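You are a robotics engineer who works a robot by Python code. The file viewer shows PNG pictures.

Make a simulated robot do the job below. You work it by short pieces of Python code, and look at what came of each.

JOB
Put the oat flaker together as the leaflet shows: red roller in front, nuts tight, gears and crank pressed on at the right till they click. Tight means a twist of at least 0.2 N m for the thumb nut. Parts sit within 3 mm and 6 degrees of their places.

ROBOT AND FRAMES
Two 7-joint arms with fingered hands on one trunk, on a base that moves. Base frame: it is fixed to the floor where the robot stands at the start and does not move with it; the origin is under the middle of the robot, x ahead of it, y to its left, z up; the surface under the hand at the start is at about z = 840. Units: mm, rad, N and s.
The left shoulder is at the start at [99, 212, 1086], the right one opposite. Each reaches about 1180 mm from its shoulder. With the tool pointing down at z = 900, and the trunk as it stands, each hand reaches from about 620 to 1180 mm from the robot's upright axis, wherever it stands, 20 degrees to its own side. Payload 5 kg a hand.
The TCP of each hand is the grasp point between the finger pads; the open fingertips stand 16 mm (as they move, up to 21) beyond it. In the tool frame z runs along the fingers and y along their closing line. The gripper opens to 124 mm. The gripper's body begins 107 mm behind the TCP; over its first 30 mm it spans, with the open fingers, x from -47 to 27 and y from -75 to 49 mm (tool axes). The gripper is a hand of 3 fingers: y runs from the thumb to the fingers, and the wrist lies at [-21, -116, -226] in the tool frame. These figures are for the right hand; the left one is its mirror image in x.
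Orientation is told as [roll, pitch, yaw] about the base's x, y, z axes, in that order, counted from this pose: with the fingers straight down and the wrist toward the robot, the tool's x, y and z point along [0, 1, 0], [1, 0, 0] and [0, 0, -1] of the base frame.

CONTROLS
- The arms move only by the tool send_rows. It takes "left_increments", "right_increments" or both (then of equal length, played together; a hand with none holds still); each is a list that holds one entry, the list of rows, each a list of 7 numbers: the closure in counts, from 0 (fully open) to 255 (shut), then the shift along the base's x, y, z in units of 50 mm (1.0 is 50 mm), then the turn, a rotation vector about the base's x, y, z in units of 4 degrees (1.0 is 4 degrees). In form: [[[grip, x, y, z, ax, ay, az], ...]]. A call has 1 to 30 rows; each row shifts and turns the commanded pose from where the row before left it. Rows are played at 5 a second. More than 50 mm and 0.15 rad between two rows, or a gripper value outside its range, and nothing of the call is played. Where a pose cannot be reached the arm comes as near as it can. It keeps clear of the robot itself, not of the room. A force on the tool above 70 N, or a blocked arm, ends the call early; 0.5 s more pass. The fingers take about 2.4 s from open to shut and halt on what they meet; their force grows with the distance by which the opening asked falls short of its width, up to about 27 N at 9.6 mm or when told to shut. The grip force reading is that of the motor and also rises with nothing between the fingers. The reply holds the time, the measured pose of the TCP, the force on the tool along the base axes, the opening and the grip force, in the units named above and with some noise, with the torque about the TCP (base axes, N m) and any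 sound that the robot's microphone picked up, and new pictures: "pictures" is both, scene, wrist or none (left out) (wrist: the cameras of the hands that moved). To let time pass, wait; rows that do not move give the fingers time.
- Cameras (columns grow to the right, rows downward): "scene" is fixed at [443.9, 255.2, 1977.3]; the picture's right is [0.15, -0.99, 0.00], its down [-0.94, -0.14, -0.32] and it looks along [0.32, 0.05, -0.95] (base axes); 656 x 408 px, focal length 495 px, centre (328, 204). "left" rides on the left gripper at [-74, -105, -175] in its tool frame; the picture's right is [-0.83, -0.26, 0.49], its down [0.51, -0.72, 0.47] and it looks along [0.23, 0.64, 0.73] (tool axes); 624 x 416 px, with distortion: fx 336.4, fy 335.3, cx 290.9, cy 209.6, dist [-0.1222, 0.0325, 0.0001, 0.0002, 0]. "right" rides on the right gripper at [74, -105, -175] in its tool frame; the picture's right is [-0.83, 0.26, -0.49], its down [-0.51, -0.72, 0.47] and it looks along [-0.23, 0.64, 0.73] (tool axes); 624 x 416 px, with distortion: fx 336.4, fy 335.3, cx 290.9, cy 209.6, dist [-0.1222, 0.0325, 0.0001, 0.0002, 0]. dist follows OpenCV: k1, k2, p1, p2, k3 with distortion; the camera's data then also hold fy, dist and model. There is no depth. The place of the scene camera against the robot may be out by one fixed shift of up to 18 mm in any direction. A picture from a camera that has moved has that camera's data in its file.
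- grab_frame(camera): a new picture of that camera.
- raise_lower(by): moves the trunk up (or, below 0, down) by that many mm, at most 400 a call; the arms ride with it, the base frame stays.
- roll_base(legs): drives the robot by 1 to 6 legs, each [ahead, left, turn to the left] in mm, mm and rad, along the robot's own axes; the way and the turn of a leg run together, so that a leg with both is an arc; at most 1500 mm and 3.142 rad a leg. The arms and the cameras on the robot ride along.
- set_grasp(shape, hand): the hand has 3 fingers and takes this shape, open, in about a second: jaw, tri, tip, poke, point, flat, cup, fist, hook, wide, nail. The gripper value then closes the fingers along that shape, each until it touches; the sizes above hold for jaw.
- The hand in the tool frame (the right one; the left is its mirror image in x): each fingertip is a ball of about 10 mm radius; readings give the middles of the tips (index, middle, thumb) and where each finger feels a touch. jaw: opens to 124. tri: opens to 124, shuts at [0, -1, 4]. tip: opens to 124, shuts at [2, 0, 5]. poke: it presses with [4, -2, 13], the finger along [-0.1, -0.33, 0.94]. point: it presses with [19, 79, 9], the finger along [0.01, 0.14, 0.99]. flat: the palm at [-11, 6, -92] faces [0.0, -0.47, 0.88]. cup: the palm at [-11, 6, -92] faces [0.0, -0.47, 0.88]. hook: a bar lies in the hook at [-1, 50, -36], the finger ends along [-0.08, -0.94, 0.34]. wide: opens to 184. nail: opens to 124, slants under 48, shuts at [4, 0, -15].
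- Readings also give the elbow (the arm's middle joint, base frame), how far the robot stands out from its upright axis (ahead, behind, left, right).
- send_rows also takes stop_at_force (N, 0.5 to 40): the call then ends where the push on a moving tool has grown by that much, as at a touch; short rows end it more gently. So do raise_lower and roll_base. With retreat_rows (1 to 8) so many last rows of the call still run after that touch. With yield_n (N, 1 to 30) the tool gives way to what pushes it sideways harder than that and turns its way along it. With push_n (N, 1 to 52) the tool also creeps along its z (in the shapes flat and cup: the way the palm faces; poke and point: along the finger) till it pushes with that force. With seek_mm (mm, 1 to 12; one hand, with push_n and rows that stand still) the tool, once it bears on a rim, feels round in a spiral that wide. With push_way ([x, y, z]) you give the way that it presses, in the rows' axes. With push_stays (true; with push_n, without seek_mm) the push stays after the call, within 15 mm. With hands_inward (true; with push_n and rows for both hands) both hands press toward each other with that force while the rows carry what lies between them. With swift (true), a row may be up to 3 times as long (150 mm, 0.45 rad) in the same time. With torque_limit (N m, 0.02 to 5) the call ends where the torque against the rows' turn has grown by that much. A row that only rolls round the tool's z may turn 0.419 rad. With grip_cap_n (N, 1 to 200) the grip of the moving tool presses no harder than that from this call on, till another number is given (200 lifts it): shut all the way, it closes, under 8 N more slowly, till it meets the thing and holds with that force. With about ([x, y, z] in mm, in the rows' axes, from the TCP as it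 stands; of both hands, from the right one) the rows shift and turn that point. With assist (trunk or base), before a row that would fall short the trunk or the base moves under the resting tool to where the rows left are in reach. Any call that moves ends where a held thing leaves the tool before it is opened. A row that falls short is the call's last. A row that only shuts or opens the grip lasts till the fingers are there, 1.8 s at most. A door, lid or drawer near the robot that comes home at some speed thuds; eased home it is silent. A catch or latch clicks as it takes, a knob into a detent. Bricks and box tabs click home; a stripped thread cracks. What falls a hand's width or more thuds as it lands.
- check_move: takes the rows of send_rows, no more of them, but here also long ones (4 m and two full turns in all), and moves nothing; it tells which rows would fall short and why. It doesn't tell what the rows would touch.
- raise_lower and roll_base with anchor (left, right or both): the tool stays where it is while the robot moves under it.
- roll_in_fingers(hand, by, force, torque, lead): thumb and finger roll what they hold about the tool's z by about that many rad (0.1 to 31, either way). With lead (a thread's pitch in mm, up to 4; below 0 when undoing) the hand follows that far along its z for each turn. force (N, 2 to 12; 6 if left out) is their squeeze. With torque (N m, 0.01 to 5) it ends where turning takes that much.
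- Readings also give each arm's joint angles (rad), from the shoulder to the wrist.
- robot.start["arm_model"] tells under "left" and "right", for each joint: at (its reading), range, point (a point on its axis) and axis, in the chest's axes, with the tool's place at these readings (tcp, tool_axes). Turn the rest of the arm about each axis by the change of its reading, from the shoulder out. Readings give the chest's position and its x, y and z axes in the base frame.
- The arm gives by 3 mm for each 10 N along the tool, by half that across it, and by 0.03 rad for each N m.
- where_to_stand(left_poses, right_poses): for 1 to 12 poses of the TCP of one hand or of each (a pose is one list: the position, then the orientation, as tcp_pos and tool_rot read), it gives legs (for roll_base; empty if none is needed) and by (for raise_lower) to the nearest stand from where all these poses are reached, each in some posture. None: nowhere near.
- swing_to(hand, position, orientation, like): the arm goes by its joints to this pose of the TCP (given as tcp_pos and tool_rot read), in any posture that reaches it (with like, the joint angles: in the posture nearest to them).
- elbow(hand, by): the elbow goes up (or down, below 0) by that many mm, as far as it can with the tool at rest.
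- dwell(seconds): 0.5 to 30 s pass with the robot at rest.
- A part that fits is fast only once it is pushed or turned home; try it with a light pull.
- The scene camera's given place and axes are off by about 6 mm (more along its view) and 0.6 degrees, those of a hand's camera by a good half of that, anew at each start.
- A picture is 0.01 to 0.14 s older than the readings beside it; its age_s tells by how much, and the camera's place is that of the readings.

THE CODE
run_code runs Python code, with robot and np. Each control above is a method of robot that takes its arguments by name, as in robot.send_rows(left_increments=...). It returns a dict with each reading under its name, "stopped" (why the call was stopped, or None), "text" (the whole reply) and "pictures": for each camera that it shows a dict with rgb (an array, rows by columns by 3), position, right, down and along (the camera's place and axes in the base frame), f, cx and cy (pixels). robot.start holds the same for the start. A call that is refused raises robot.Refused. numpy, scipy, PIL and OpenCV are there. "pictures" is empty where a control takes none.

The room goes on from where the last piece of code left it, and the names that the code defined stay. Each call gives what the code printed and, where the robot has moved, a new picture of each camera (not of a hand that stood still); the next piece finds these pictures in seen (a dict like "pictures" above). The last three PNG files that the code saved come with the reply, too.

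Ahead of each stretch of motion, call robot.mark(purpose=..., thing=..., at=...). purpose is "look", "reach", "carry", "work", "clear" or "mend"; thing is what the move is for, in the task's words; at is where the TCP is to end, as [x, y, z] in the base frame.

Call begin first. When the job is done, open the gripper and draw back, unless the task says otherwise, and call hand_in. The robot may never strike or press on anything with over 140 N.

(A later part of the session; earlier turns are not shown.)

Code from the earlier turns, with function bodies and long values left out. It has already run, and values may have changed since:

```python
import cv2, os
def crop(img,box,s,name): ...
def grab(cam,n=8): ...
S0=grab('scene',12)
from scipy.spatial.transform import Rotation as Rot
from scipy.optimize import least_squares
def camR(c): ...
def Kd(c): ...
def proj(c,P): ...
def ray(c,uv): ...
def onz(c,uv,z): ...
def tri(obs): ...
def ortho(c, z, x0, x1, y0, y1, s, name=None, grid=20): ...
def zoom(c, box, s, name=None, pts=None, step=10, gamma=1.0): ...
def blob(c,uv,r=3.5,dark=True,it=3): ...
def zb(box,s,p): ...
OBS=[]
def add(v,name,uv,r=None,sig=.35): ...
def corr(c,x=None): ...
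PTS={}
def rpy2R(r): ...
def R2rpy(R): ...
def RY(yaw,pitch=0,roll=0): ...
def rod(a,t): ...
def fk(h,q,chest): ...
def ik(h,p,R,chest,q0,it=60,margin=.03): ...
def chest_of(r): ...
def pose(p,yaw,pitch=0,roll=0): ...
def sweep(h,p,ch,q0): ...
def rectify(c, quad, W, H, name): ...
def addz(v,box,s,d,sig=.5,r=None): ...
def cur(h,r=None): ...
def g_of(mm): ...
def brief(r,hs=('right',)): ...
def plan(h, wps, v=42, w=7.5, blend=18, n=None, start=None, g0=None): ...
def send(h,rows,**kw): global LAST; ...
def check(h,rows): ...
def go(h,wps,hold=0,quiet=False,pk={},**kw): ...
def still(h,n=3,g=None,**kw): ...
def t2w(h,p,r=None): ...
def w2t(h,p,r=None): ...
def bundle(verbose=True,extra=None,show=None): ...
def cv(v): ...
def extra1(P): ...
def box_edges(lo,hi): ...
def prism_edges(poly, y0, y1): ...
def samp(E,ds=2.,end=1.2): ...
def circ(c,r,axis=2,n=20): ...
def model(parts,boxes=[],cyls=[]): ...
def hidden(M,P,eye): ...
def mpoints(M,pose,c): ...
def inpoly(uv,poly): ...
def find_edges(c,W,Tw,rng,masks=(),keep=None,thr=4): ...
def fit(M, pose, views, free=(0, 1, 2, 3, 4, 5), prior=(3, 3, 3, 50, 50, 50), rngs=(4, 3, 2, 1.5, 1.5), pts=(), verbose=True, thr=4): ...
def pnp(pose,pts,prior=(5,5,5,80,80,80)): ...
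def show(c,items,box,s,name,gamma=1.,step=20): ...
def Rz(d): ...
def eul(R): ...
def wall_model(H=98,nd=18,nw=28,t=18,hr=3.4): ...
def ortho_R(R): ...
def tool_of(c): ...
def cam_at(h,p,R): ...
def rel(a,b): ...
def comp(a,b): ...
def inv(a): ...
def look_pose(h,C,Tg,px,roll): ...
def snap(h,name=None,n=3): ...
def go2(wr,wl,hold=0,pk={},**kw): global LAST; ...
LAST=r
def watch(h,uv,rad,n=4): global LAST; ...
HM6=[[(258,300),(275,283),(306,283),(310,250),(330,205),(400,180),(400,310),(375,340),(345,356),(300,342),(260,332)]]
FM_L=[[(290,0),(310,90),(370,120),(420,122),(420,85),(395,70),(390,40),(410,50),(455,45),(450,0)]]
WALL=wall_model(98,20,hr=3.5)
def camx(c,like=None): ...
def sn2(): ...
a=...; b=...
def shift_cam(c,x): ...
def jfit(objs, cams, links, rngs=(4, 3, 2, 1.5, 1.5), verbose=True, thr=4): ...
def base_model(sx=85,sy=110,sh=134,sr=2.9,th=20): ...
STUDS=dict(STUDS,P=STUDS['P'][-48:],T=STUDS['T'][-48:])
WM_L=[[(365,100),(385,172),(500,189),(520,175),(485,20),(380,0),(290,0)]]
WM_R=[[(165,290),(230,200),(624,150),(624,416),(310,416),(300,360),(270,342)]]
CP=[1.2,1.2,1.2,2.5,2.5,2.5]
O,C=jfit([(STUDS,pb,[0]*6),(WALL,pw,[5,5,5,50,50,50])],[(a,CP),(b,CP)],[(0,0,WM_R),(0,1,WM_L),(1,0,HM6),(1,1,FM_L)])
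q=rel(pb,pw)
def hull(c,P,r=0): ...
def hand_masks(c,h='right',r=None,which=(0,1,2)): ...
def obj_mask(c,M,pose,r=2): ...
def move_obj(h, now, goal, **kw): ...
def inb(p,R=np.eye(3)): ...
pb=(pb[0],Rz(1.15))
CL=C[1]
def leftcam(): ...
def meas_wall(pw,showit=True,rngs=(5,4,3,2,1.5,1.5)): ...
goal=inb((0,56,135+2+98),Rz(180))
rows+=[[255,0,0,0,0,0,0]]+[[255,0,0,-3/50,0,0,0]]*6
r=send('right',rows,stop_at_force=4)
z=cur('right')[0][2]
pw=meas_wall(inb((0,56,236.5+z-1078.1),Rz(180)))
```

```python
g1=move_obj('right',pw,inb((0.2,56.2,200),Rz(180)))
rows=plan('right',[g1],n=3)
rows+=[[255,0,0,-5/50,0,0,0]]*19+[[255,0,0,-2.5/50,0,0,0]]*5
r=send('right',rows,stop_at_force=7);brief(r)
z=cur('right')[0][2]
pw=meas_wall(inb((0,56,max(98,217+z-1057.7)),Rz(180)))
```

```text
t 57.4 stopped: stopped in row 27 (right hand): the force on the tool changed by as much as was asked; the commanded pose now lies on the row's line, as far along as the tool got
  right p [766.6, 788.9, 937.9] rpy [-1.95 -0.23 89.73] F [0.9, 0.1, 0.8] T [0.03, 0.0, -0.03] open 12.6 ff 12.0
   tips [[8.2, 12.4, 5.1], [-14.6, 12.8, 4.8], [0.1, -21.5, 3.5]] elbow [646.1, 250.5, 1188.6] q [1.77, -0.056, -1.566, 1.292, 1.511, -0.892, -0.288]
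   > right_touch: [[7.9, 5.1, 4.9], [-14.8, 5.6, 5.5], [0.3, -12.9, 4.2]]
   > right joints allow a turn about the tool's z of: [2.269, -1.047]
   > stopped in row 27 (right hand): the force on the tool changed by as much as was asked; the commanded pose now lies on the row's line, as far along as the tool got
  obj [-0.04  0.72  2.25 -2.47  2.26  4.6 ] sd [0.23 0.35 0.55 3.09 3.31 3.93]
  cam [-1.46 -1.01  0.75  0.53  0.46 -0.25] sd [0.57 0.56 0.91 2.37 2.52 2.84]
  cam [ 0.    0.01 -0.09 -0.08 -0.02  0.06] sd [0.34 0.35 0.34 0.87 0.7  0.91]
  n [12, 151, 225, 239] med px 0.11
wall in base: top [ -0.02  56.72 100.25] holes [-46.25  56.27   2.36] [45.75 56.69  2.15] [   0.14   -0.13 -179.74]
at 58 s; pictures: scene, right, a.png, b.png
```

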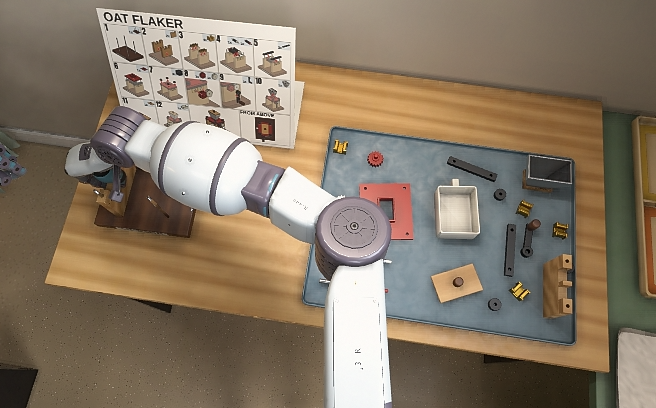

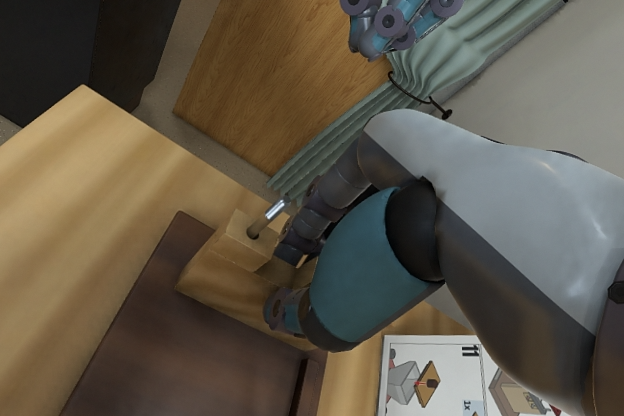

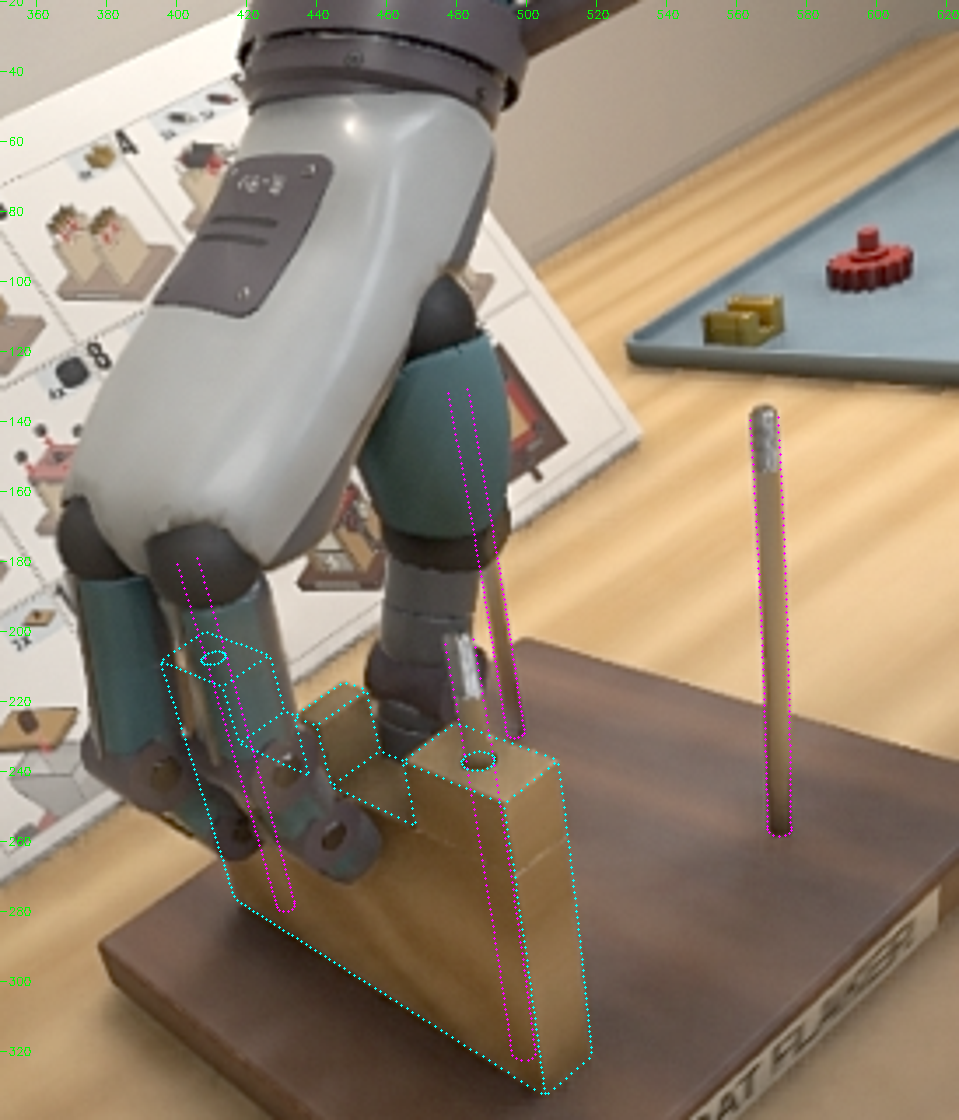

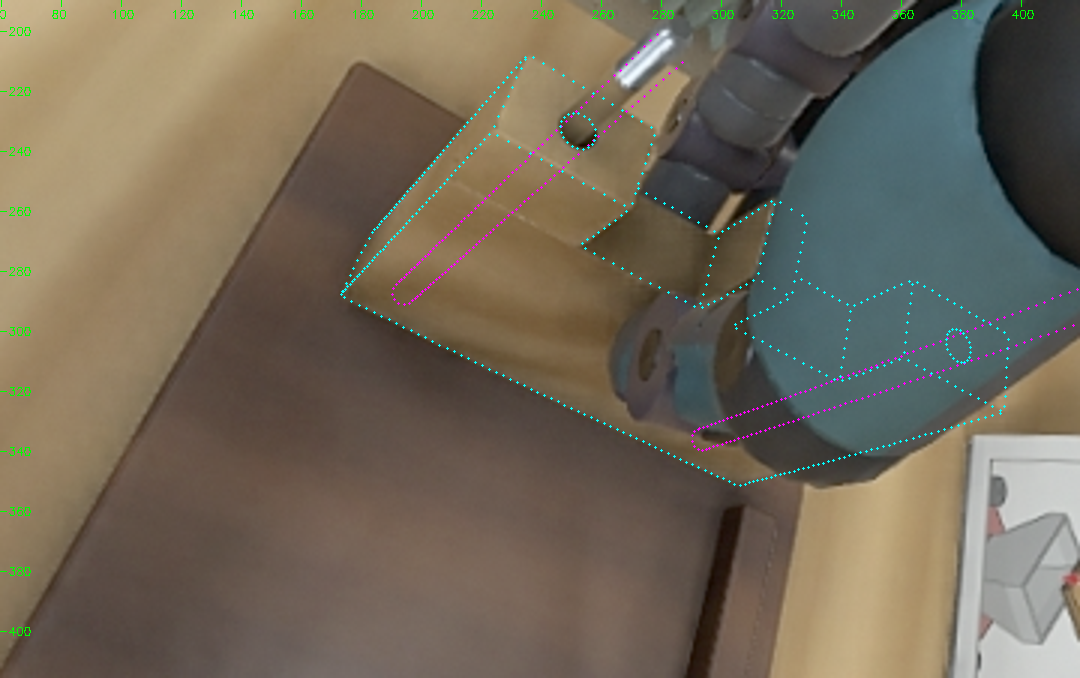

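```python
o={o[1]:o[2] for o in OBS if o[0]=='S0'}
wB=[onz(corr(S0),o[k],947) for k in ('wB1','wB2')];print(wB)
cB=(wB[0]+wB[1])/2;aB=np.degrees(np.arctan2(*(wB[0]-wB[1])[1::-1]));print(cB,aB)
p0,R0_=cur('right')
robot.mark(purpose='clear',thing='first side wall',at=(p0+[0,0,100]).tolist())
send('right',[[g_of(40),0,0,0,0,0,0]])
RB=RY(90+aB);tB=cB+RB@[4,4,0]
robot.mark(purpose='reach',thing='second side wall',at=[tB[0],tB[1],918])
r=go('right',[(p0+[0,0,115],None,g_of(46)),((740,560,1060),RY(88),g_of(50)),((tB[0]+10,tB[1]+90,1040),RB,g_of(56)),((tB[0],tB[1],1000),RB,g_of(56))],pk=dict(v=46))
R7=snap('right','R7');L7=snap('left','L7');S7=grab('scene',2)
pwB=(cB,Rz(180+aB))
show(corr(R7),[(WALL,pwB)],(60,190,420,416),4,'b.png')
```

```text
[array([ 736.87, -194.85,  947.  ]), array([ 645.02, -196.03,  947.  ])]
[ 690.94 -195.44  947.  ] 0.7309120923491755
t 66.2 stopped: None
  right p [685.0, -191.2, 999.7] rpy [ 0.11 -0.17 90.58] F [-0.4, 0.2, 0.2] T [-0.01, 0.02, -0.01] open 55.1 ff 0.0
   tips [[8.2, 37.4, 5.3], [-15.5, 37.8, 5.2], [-0.7, -39.6, 3.4]] elbow [267.6, -282.1, 1263.7] q [1.607, 1.442, -1.278, 1.468, 2.182, -1.515, -1.611]
   > right joints allow a turn about the tool's z of: [4.189, -1.745]
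at 68 s; pictures: scene, right, b.png
```

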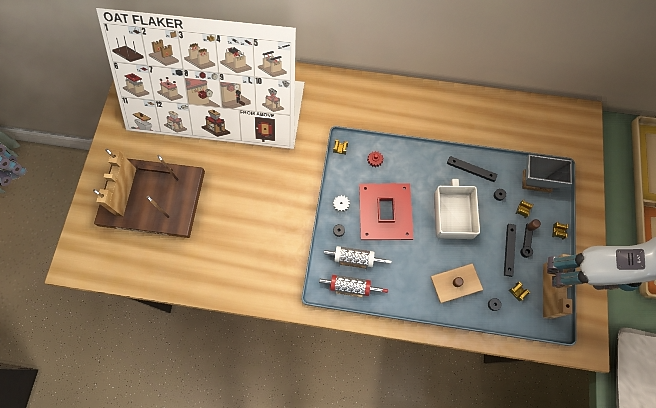

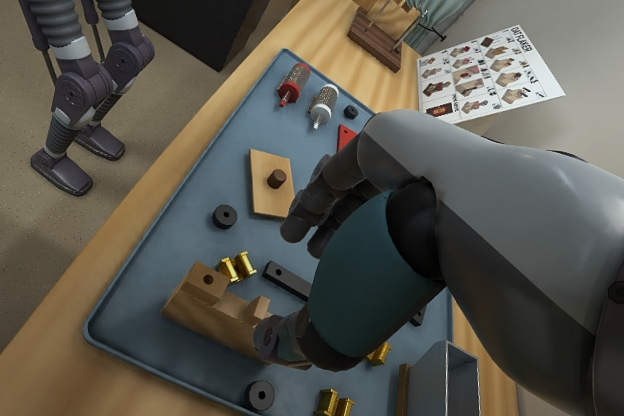

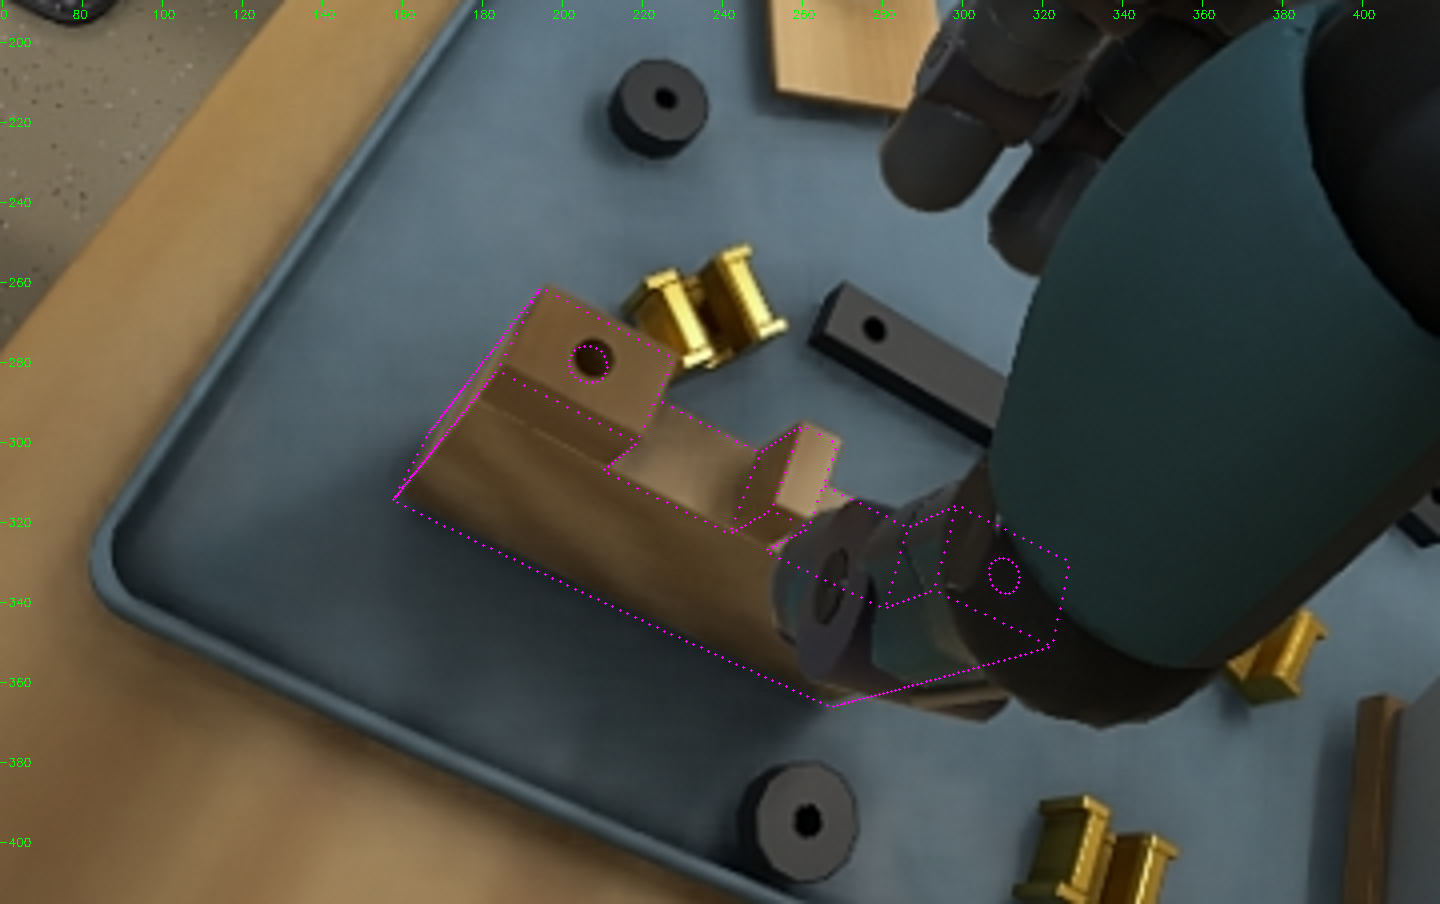

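```python
b7=(60,190)
add('R7','wB2',zb(b7,4,(594,358)),7);add('R7','n3',zb(b7,4,(666,98)),4.5);add('R7','sB2',zb(b7,4,(875,329)),5);add('R7','n4',zb(b7,4,(808,820)),6)
def extra1(P):
    r=[]
    for k in ('bl','br','fl','fr'): r+=list((P['t_'+k]-P['f_'+k])[:2]/.3)
    for grp in (['t_bl','t_br','t_fl','t_fr'],['f_bl','f_br','f_fl','f_fr','c_bl','c_fl'],['p_bl','p_br','p_fl','p_fr','pc_bl','pc_br'],['wA1','wA2','wa','wb','wc','wd','we','wf','wg1','wh','wj','wk','wl','wB2'],['sA1','sA2','sB1','sB2'],['n1','n2','n3'],['wbot','wbot2']):
        z=np.array([P[k][2] for k in grp]); r+=list((z-z.mean())/.3)
    r+=list((P['wa']-P['wbot'])[:2]/.3)+list((P['wl']-P['wbot2'])[:2]/.3)
    r+=[(np.linalg.norm(P['t_bl']-P['t_fl'])-92)/.2,(np.linalg.norm(P['t_br']-P['t_fr'])-92)/.2,(np.linalg.norm(P['t_bl']-P['t_br'])-112)/.2,(np.linalg.norm(P['wA1']-P['wA2'])-92)/.2,(np.linalg.norm(P['p_bl']-P['p_fl'])-112)/.2]
    return r
zoom(R7,(240,0,600,150),4,'a.png',pts=proj(corr(R7),[PTS[k] for k in ('n1','p_fl','l_tl','l_tr','l_br','l_dot','c_fl')]),step=20)
b=dict(CL,rgb=L7['rgb'])
pwA=fit(WALL,inb((0,56,99),Rz(180)),[(b,[])],free=(0,1,2));print(rel(pb,pwA)[0])
show(b,[(WALL,pwA),(STUDS,pb)],(364,120,624,400),4,'b.png',.7)
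```

```text
fit dx [ 0.52 -0.41  0.48  0.    0.    0.  ] sd [0.23 0.19 0.24] n [439] med px 0.225
[ 0.52 55.58 99.48]
at 68 s; pictures: a.png, b.png
```

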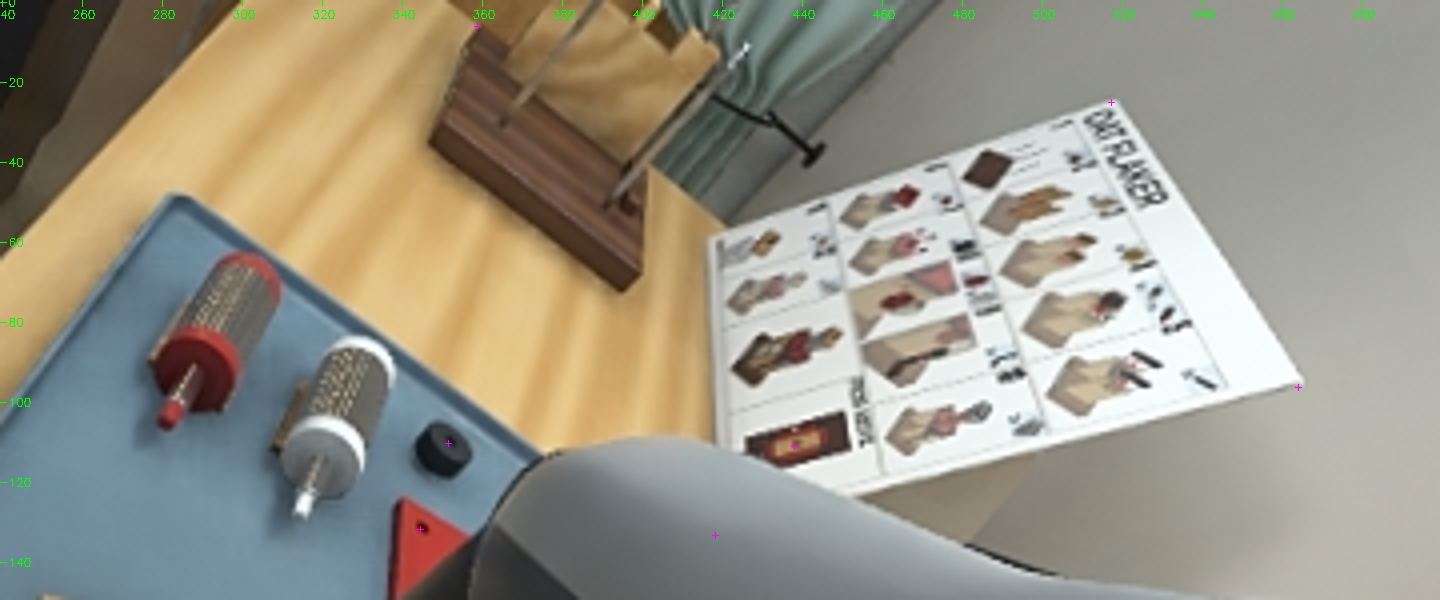

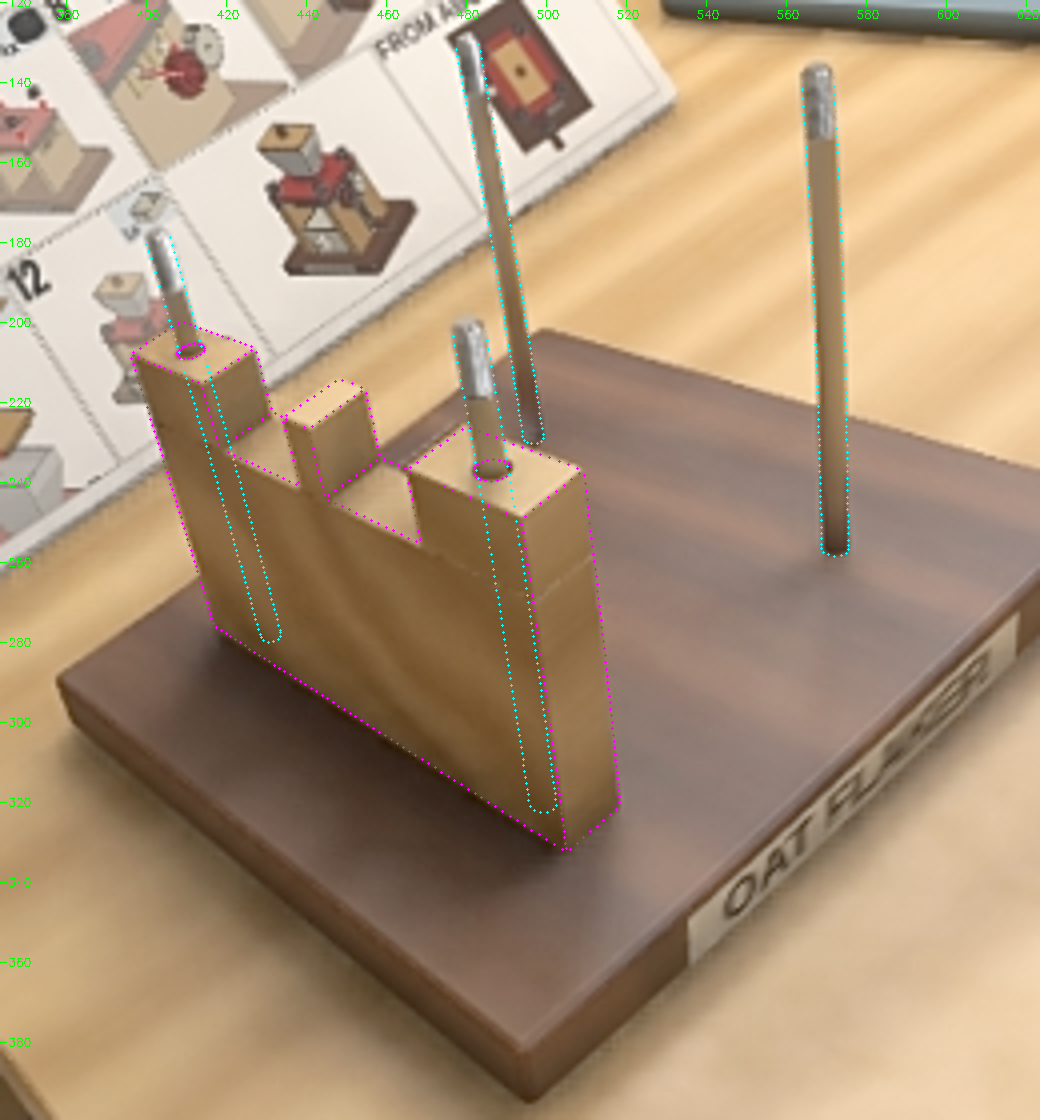

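```python
addz('R7',(240,0),4,dict(l_tl=(1114,99),l_tr=(1303,380),l_dot=(797,443),p_fl=(422,527),f_fr=(504,123),f_br=(612,201)),.5)
bundle(extra=extra1,show=['t_bl','t_br','t_fl','t_fr','f_fr','wbot','n1','n2','n3','wB2','sB1','sB2'])
HM7=[[(250,330),(262,312),(305,303),(310,250),(330,205),(400,180),(624,150),(624,416),(255,416)]]
pwB=fit(WALL,pwB,[(cv('R7'),HM7),(corr(S0),[])],free=(0,1,2,5));print(pwB[0],eul(pwB[1]))
aB=eul(pwB[1])[2]%360-180;RB=RY(90+aB);tB=pwB[0]+RB@[4,4,0]
r=go('right',[((tB[0],tB[1],960),RB,g_of(44)),((tB[0],tB[1],917),RB,g_of(38))])
r=send('right',[[255,0,0,0,0,0,0]],grip_cap_n=12); brief(r)
R8=snap('right','R8',1)
pw8=fit(WALL,pwB,[(corr(R8),HM6)],rngs=(7,5,4,3,2,1.5));print(pw8[0],eul(pw8[1]))
show(corr(R8),[(WALL,pw8)],(160,180,410,370),4,'b.png')
```

```text
scene [ 0.31  2.   29.42 -4.77 -2.23  0.16] +- [3.06 3.23 1.86 2.88 2.44 1.13]
left [-0.95 -0.93  4.   -3.67 -3.31  1.63] +- [1.34 1.43 1.37 2.37 1.75 1.56]
right [ 1.7   1.29 -0.49  1.25  1.06 -2.44] +- [0.98 1.12 1.24 1.76 1.49 1.47]
L0 rms 0.22 [ 0.1   0.19  0.26 -0.81 -0.02  0.79] []
L1 rms 0.31 [-0.11  0.06 -0.08  0.58 -0.06  0.24] [('l_br', [-1.2, -0.4])]
L5 rms 0.36 [-0.07 -0.33  0.07 -0.1  -0.21 -0.9 ] []
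R0 rms 0.25 [ 0.34 -0.7  -0.15  0.65  0.01  1.44] []
R1 rms 0.18 [ 0.55 -0.2  -0.01  0.45  0.84 -0.19] []
R2 rms 0.14 [-0.11  0.23 -0.24 -0.09 -0.83 -0.87] []
R3 rms 0.17 [-0.46  0.7   0.22 -0.13  0.55  0.04] []
R5 rms 0.49 [ 0.06 -0.24  0.19  0.5   0.18 -0.11] []
R7 rms 0.54 [-0.23  0.31 -0.05 -1.36 -0.65 -0.43] [('f_br', [-1.7, 1.1])]
S0 rms 0.22  []
t_bl [ 815.3   785.59 1000.65] [0.9  0.87 1.56]
t_br [ 817.97  673.65 1000.95] [0.83 0.87 1.57]
t_fl [ 723.49  783.8  1001.05] [0.89 0.91 1.55]
t_fr [ 725.98  671.92 1000.99] [0.82 0.87 1.56]
f_fr [725.99 672.01 866.28] [0.83 0.87 1.56]
wbot [952.1  180.11 848.38] [0.72 0.66 1.84]
n1 [754.87 280.56 862.49] [0.86 0.78 1.76]
n2 [898.05 -78.74 862.45] [0.77 0.78 1.74]
n3 [641.27 -78.87 862.52] [0.74 0.84 1.74]
wB2 [ 644.7  -195.49  946.49] [0.7  0.79 1.66]
sB1 [ 816.38 -110.11  858.03] [0.82 0.79 1.8 ]
sB2 [ 724.37 -107.67  858.02] [0.75 0.82 1.78]
fit dx [ 0.06  0.39 -1.11  0.    0.   -6.  ] sd [0.05 0.07 0.16 1.92] n [276, 454] med px 0.19
[ 691.01 -195.06  945.89] [   0.      0.   -179.61]
t 71.9 stopped: None
  right p [687.6, -191.7, 918.0] rpy [ 0.23 -0.06 90.53] F [0.2, 0.1, 0.8] T [-0.01, 0.01, 0.01] open 39.8 ff 0.2
   tips [[8.2, 27.9, 5.0], [-15.3, 29.1, 5.3], [0.1, -30.1, 3.2]] elbow [279.8, -277.6, 1244.2] q [1.569, 1.408, -1.391, 1.429, 2.196, -1.393, -1.707]
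   > right joints allow a turn about the tool's z of: [4.189, -1.745]
t 73.5 stopped: None
  right p [687.6, -191.9, 918.3] rpy [ 0.23  0.06 90.53] F [-0.2, 0.2, 0.5] T [-0.01, -0.04, 0.01] open 14.2 ff 11.5
   tips [[7.3, 15.6, 5.0], [-15.8, 14.1, 5.4], [0.0, -19.7, 3.9]] elbow [279.8, -277.6, 1244.2] q [1.569, 1.408, -1.391, 1.429, 2.194, -1.393, -1.707]
   > left_mean force: [0.03, -0.02, 0.09]
   > right_mean force: [-0.18, -0.15, 0.03]
   > right_touch: [[8.1, 6.5, 4.0], [-16.4, 6.5, 4.8], [0.1, -11.2, 3.6]]
   > right joints allow a turn about the tool's z of: [4.189, -1.745]
fit dx [  0.46   2.79   0.47 -25.03  -0.62 -20.61] sd [0.07 0.2  0.28 1.92 1.61 2.22] n [250] med px 0.165
[ 691.47 -192.26  946.36] [  1.43   0.04 179.21]
at 74 s; pictures: scene, right, b.png
```

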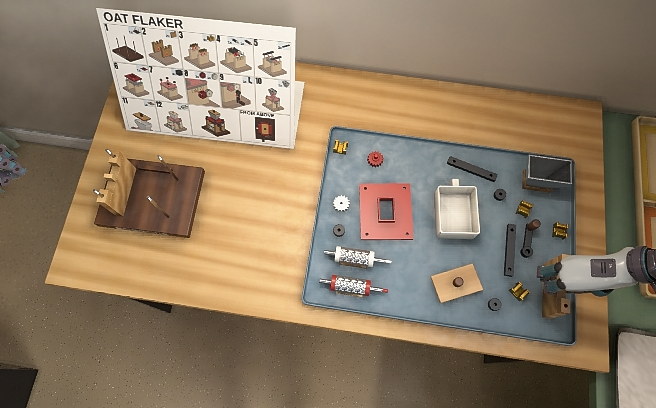

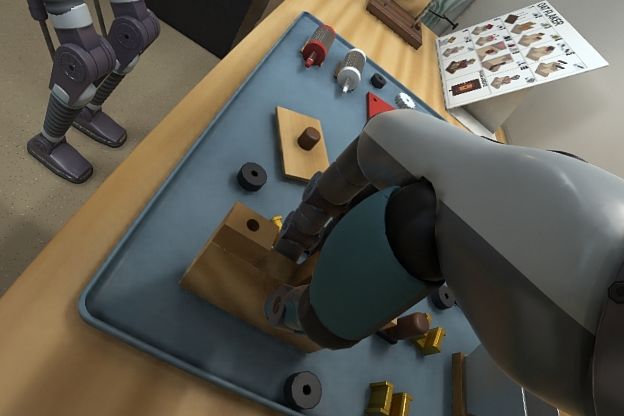

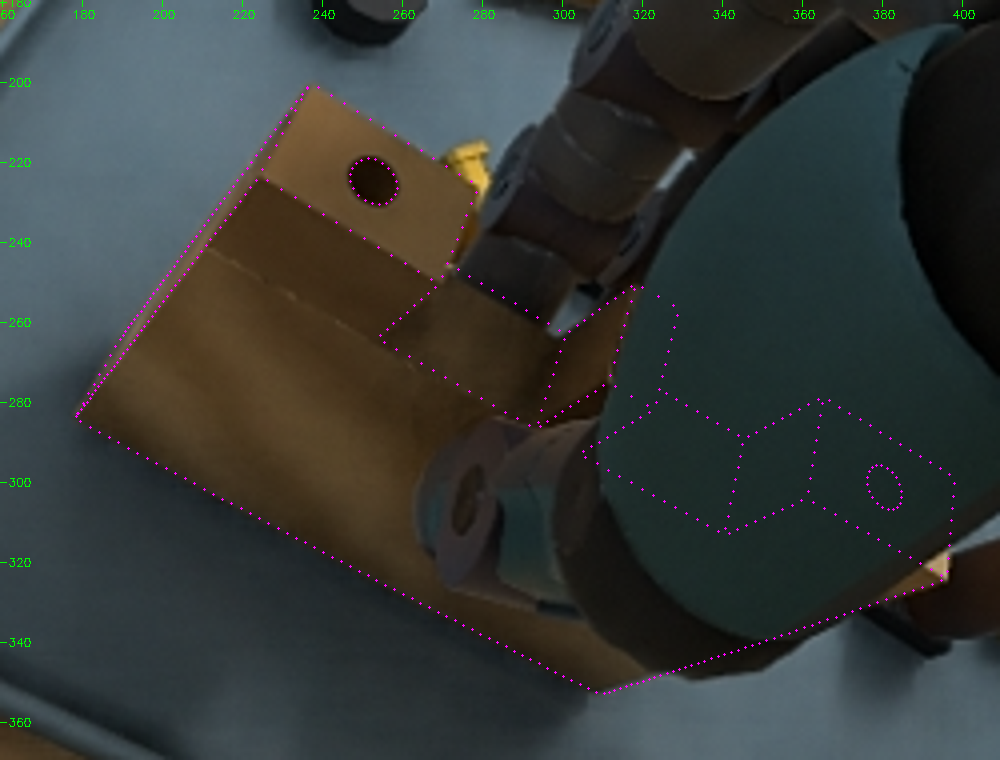

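```python
INH=rel(cur('right'),pw8)
goal=inb((0,-56,135+9+98),Rz(180));tp,tR=comp(goal,inv(INH))
p0,R0_=cur('right')
robot.mark(purpose='carry',thing='second side wall onto the right studs',at=(tp-[0,0,143]).tolist())
r=go('right',[(p0+[0,5,80],None,255),((720,200,1075),None),(tp+[-4,-70,14],tR),(tp,tR)],pk=dict(v=42),hold=1)
def meas_wall(pw,showit=True,rngs=(7,5,4,3,2,1.5,1.5),others=[]):
    a=corr(snap('right',None,1));b=leftcam()
    om=lambda c:[obj_mask(c,WALL,pwA,2)]
    O,C=jfit([(STUDS,pb,[0]*6),(WALL,pw,[5,5,5,50,50,50]),(WALL,pwA,[0]*6)],[(a,[1.5,1.5,1.5,3,3,3]),(b,[.3,.3,.3,.7,.7,.7])],
      [(0,0,[obj_mask(a,WALL,pw,4)]+HM6+om(a)),(0,1,[obj_mask(b,WALL,pw,3)]+hand_masks(b)+om(b)),(1,0,HM6),(1,1,hand_masks(b)+om(b)),(2,0,[obj_mask(a,WALL,pw,4)]+HM6+hand_masks(a)),(2,1,hand_masks(b))],rngs=rngs)
    pw=O[1];q=rel(pb,pw);print('wall in base: top',q[0],'holes',q[0]+q[1]@[46,0,-98],q[0]+q[1]@[-46,0,-98],eul(q[1]))
    if showit:
        show(C[1],[(STUDS,pb),(WALL,pw)],(380,0,624,300),3.5,'a.png',.7);show(C[0],[(STUDS,pb),(WALL,pw),(WALL,pwA)],(60,190,420,416),3,'b.png',.7)
    return pw
pw=meas_wall(goal)
```

```text
t 80.1 stopped: None
  right p [767.5, 674.7, 1075.0] rpy [-0.11 -1.2  92.25] F [-0.3, -0.6, -1.5] T [0.01, -0.04, 0.0] open 13.9 ff 11.7
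   tips [[8.9, 15.0, 4.2], [-16.4, 13.4, 4.9], [-0.2, -20.0, 3.0]] elbow [651.9, 137.5, 1251.8] q [1.901, 0.185, -1.452, 1.527, 1.698, -1.035, -0.33]
   > right_touch: [[8.4, 7.1, 3.9], [-15.4, 7.1, 5.3], [-0.2, -10.9, 2.7]]
   > right joints allow a turn about the tool's z of: [3.316, -2.443]
  obj [  1.78  -1.33  -5.57  -6.87  22.24 -20.66] sd [0.28 0.42 0.27 3.29 2.37 2.93]
  cam [-0.1   2.18  0.26 -0.69  1.76  1.16] sd [0.42 0.78 0.65 2.02 1.61 1.72]
  cam [-0.04  0.05 -0.12  0.04 -0.2  -0.17] sd [0.2  0.2  0.23 0.56 0.48 0.6 ]
  n [194, 313, 258, 229, 113, 404] med px 0.16
wall in base: top [  1.76 -57.36 236.43] holes [-46.42 -57.01 139.49] [ 45.54 -58.92 137.43] [  0.38  -1.28 178.81]
at 81 s; pictures: scene, right, a.png, b.png
```

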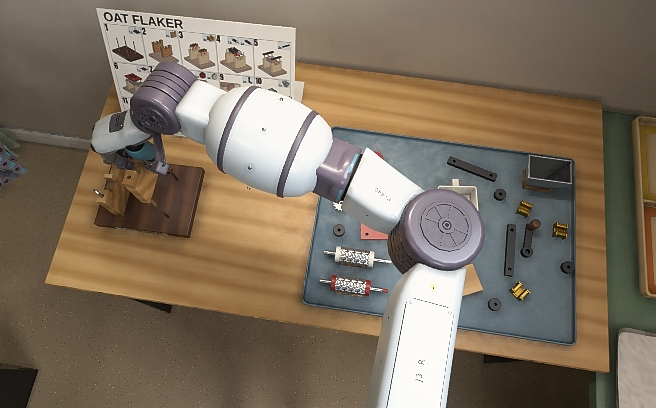

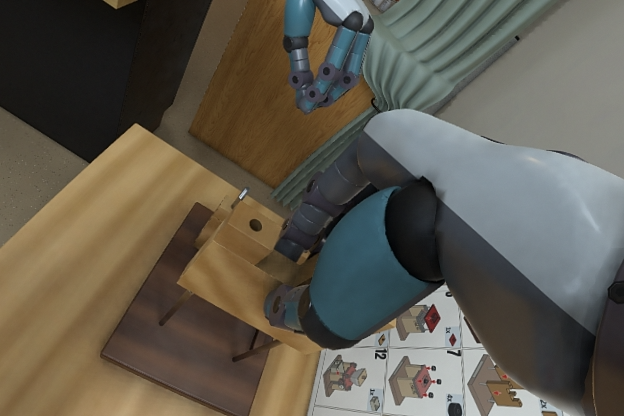

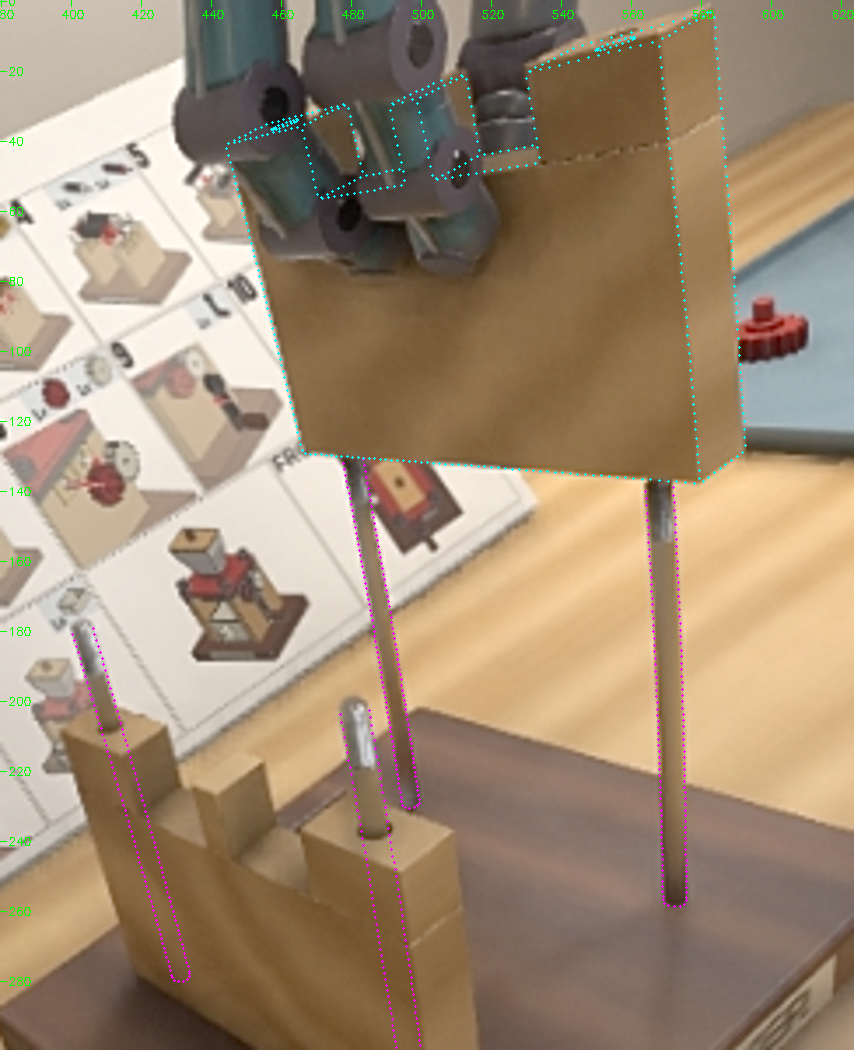

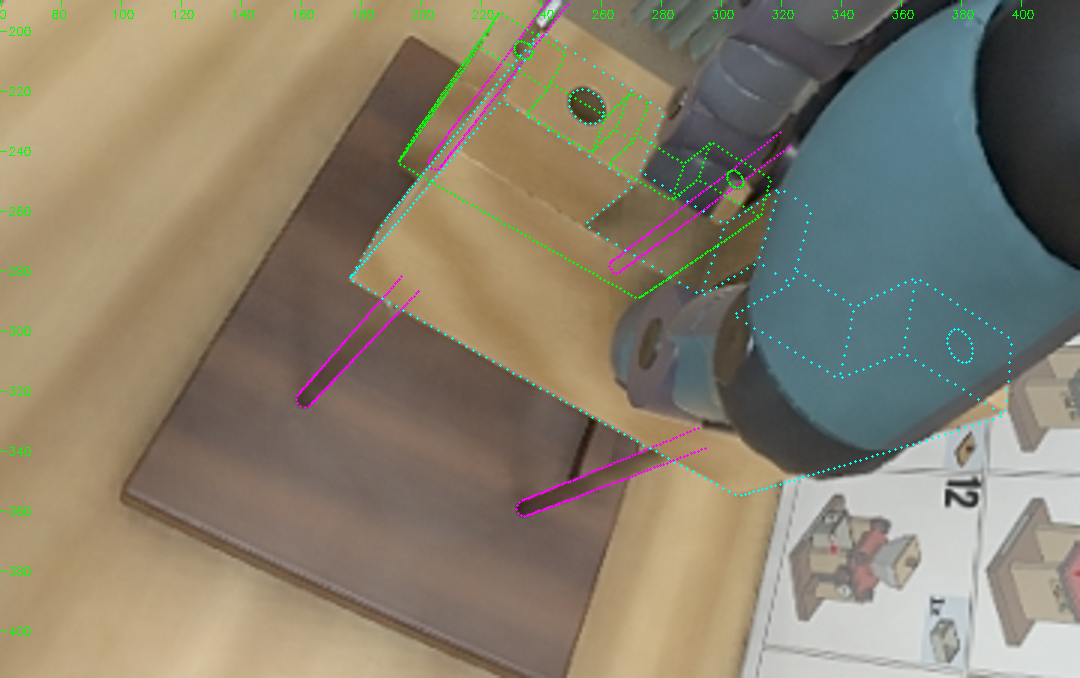

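```python
z0=cur('right')[0][2]
goal=inb((0,-56,236.4),Rz(180))
rows=plan('right',[move_obj('right',pw,goal)],n=2)
rows+=[[255,0,0,0,0,0,0]]+[[255,0,0,-3/50,0,0,0]]*6
r=send('right',rows,stop_at_force=4);brief(r)
z=cur('right')[0][2]
pw=meas_wall(inb((0,-56,236.4+z-z0),Rz(180)))
```

```text
t 84.6 stopped: stopped in row 7 (right hand): the force on the tool changed by as much as was asked; the commanded pose now lies on the row's line, as far along as the tool got
  right p [767.3, 674.1, 1074.1] rpy [-1.38 -1.38 93.56] F [-0.8, 0.5, 0.4] T [-0.02, -0.01, 0.01] open 13.4 ff 11.8
   tips [[8.7, 14.3, 3.8], [-14.8, 13.3, 4.4], [1.1, -19.1, 4.7]] elbow [651.4, 136.7, 1252.3] q [1.895, 0.185, -1.449, 1.538, 1.684, -1.031, -0.349]
   > right_touch: [[8.9, 7.2, 4.6], [-15.4, 6.2, 4.7], [0.4, -11.3, 3.8]]
   > right joints allow a turn about the tool's z of: [3.316, -2.443]
   > stopped in row 7 (right hand): the force on the tool changed by as much as was asked; the commanded pose now lies on the row's line, as far along as the tool got
  obj [-0.72 -1.62 -1.13 35.32  2.55 -5.05] sd [0.27 0.39 0.26 3.1  2.34 2.87]
  cam [-1.24  0.77  1.18  0.37  1.38  2.01] sd [0.42 0.76 0.66 1.98 1.61 1.66]
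  cam [-0.03  0.04 -0.1   0.02 -0.18 -0.19] sd [0.2  0.2  0.23 0.56 0.48 0.6 ]
  n [201, 302, 256, 236, 112, 407] med px 0.16
wall in base: top [ -0.75 -57.61 234.37] holes [-46.92 -53.91 136.52] [ 45.08 -54.37 136.35] [ -2.03  -0.11 179.71]
at 85 s; pictures: scene, a.png, b.png
```

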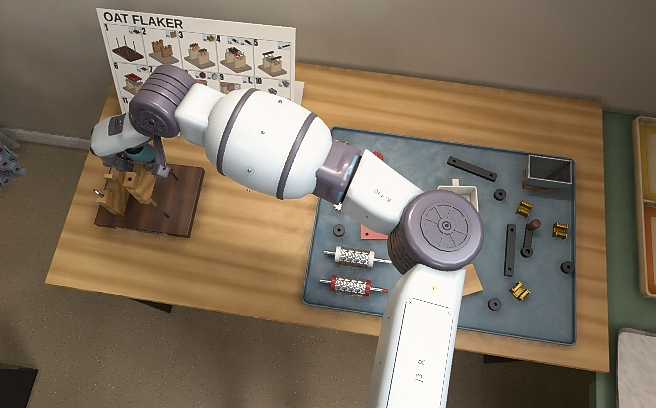

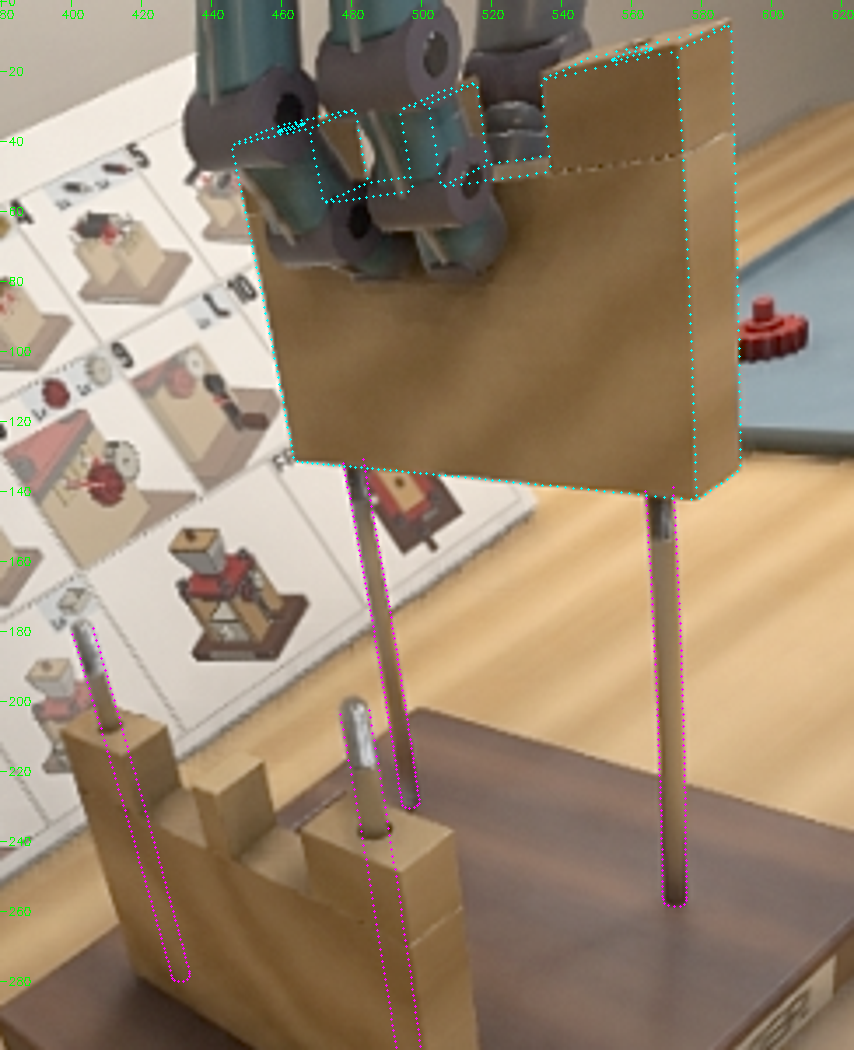

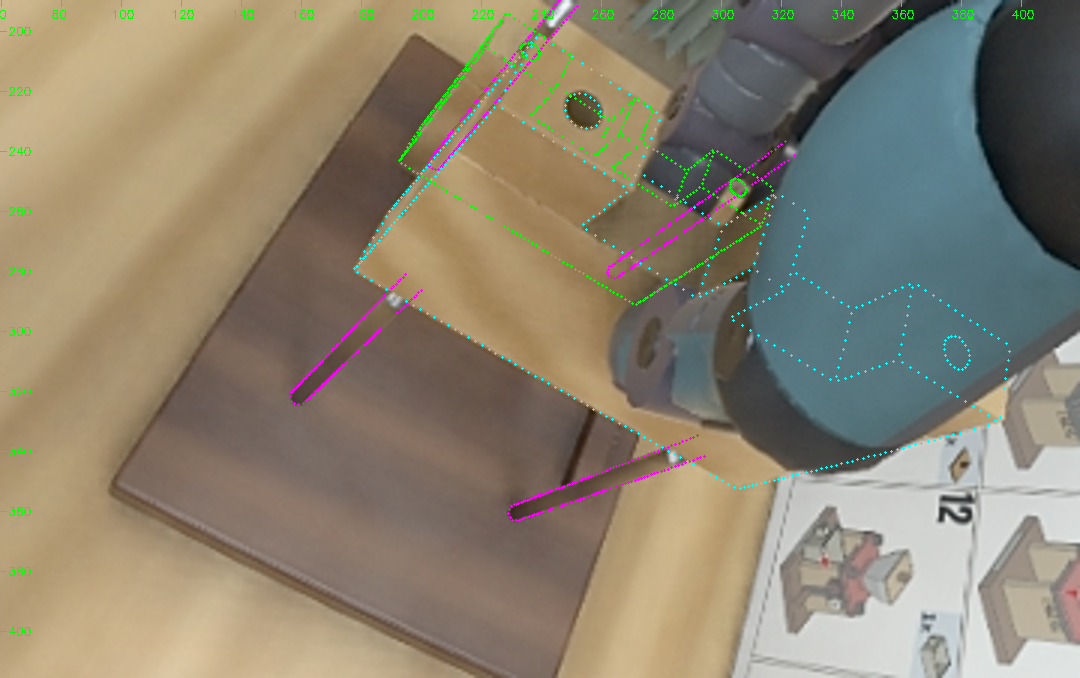

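```python
goal=inb((0,-56,236.0),Rz(180))
r=go('right',[move_obj('right',pw,goal)],pk=dict(n=2),hold=2)
pw=meas_wall(goal)
```

```text
t 88.3 stopped: None
  right p [767.5, 674.4, 1074.6] rpy [-1.32  0.52 94.14] F [0.3, -0.1, -1.3] T [-0.03, -0.04, 0.0] open 13.4 ff 12.1
   tips [[8.7, 14.3, 3.8], [-14.8, 13.3, 4.4], [1.1, -19.1, 4.7]] elbow [654.3, 146.1, 1261.2] q [1.908, 0.168, -1.456, 1.518, 1.689, -1.059, -0.354]
   > left_mean force: [0.44, 0.27, 0.13]
   > right_mean force: [-0.19, 0.14, -1.38]
   > right_touch: [[8.3, 7.9, 4.1], [-15.5, 6.1, 3.8], [0.4, -10.7, 4.3]]
   > right joints allow a turn about the tool's z of: [3.316, -2.443]
  obj [-0.28 -0.12 -0.31  5.4  -7.58  3.1 ] sd [0.27 0.4  0.26 3.21 2.35 2.87]
  cam [-0.86  0.57  1.84  0.64  2.94  1.39] sd [0.43 0.77 0.61 2.01 1.62 1.68]
  cam [-0.07  0.03 -0.08  0.05 -0.27 -0.16] sd [0.2  0.2  0.23 0.56 0.49 0.61]
  n [208, 300, 264, 237, 109, 400] med px 0.15
wall in base: top [ -0.29 -56.11 235.69] holes [-45.53 -55.74 137.34] [ 46.47 -55.46 138.05] [  -0.3     0.44 -179.82]
at 89 s; pictures: scene, a.png, b.png
```

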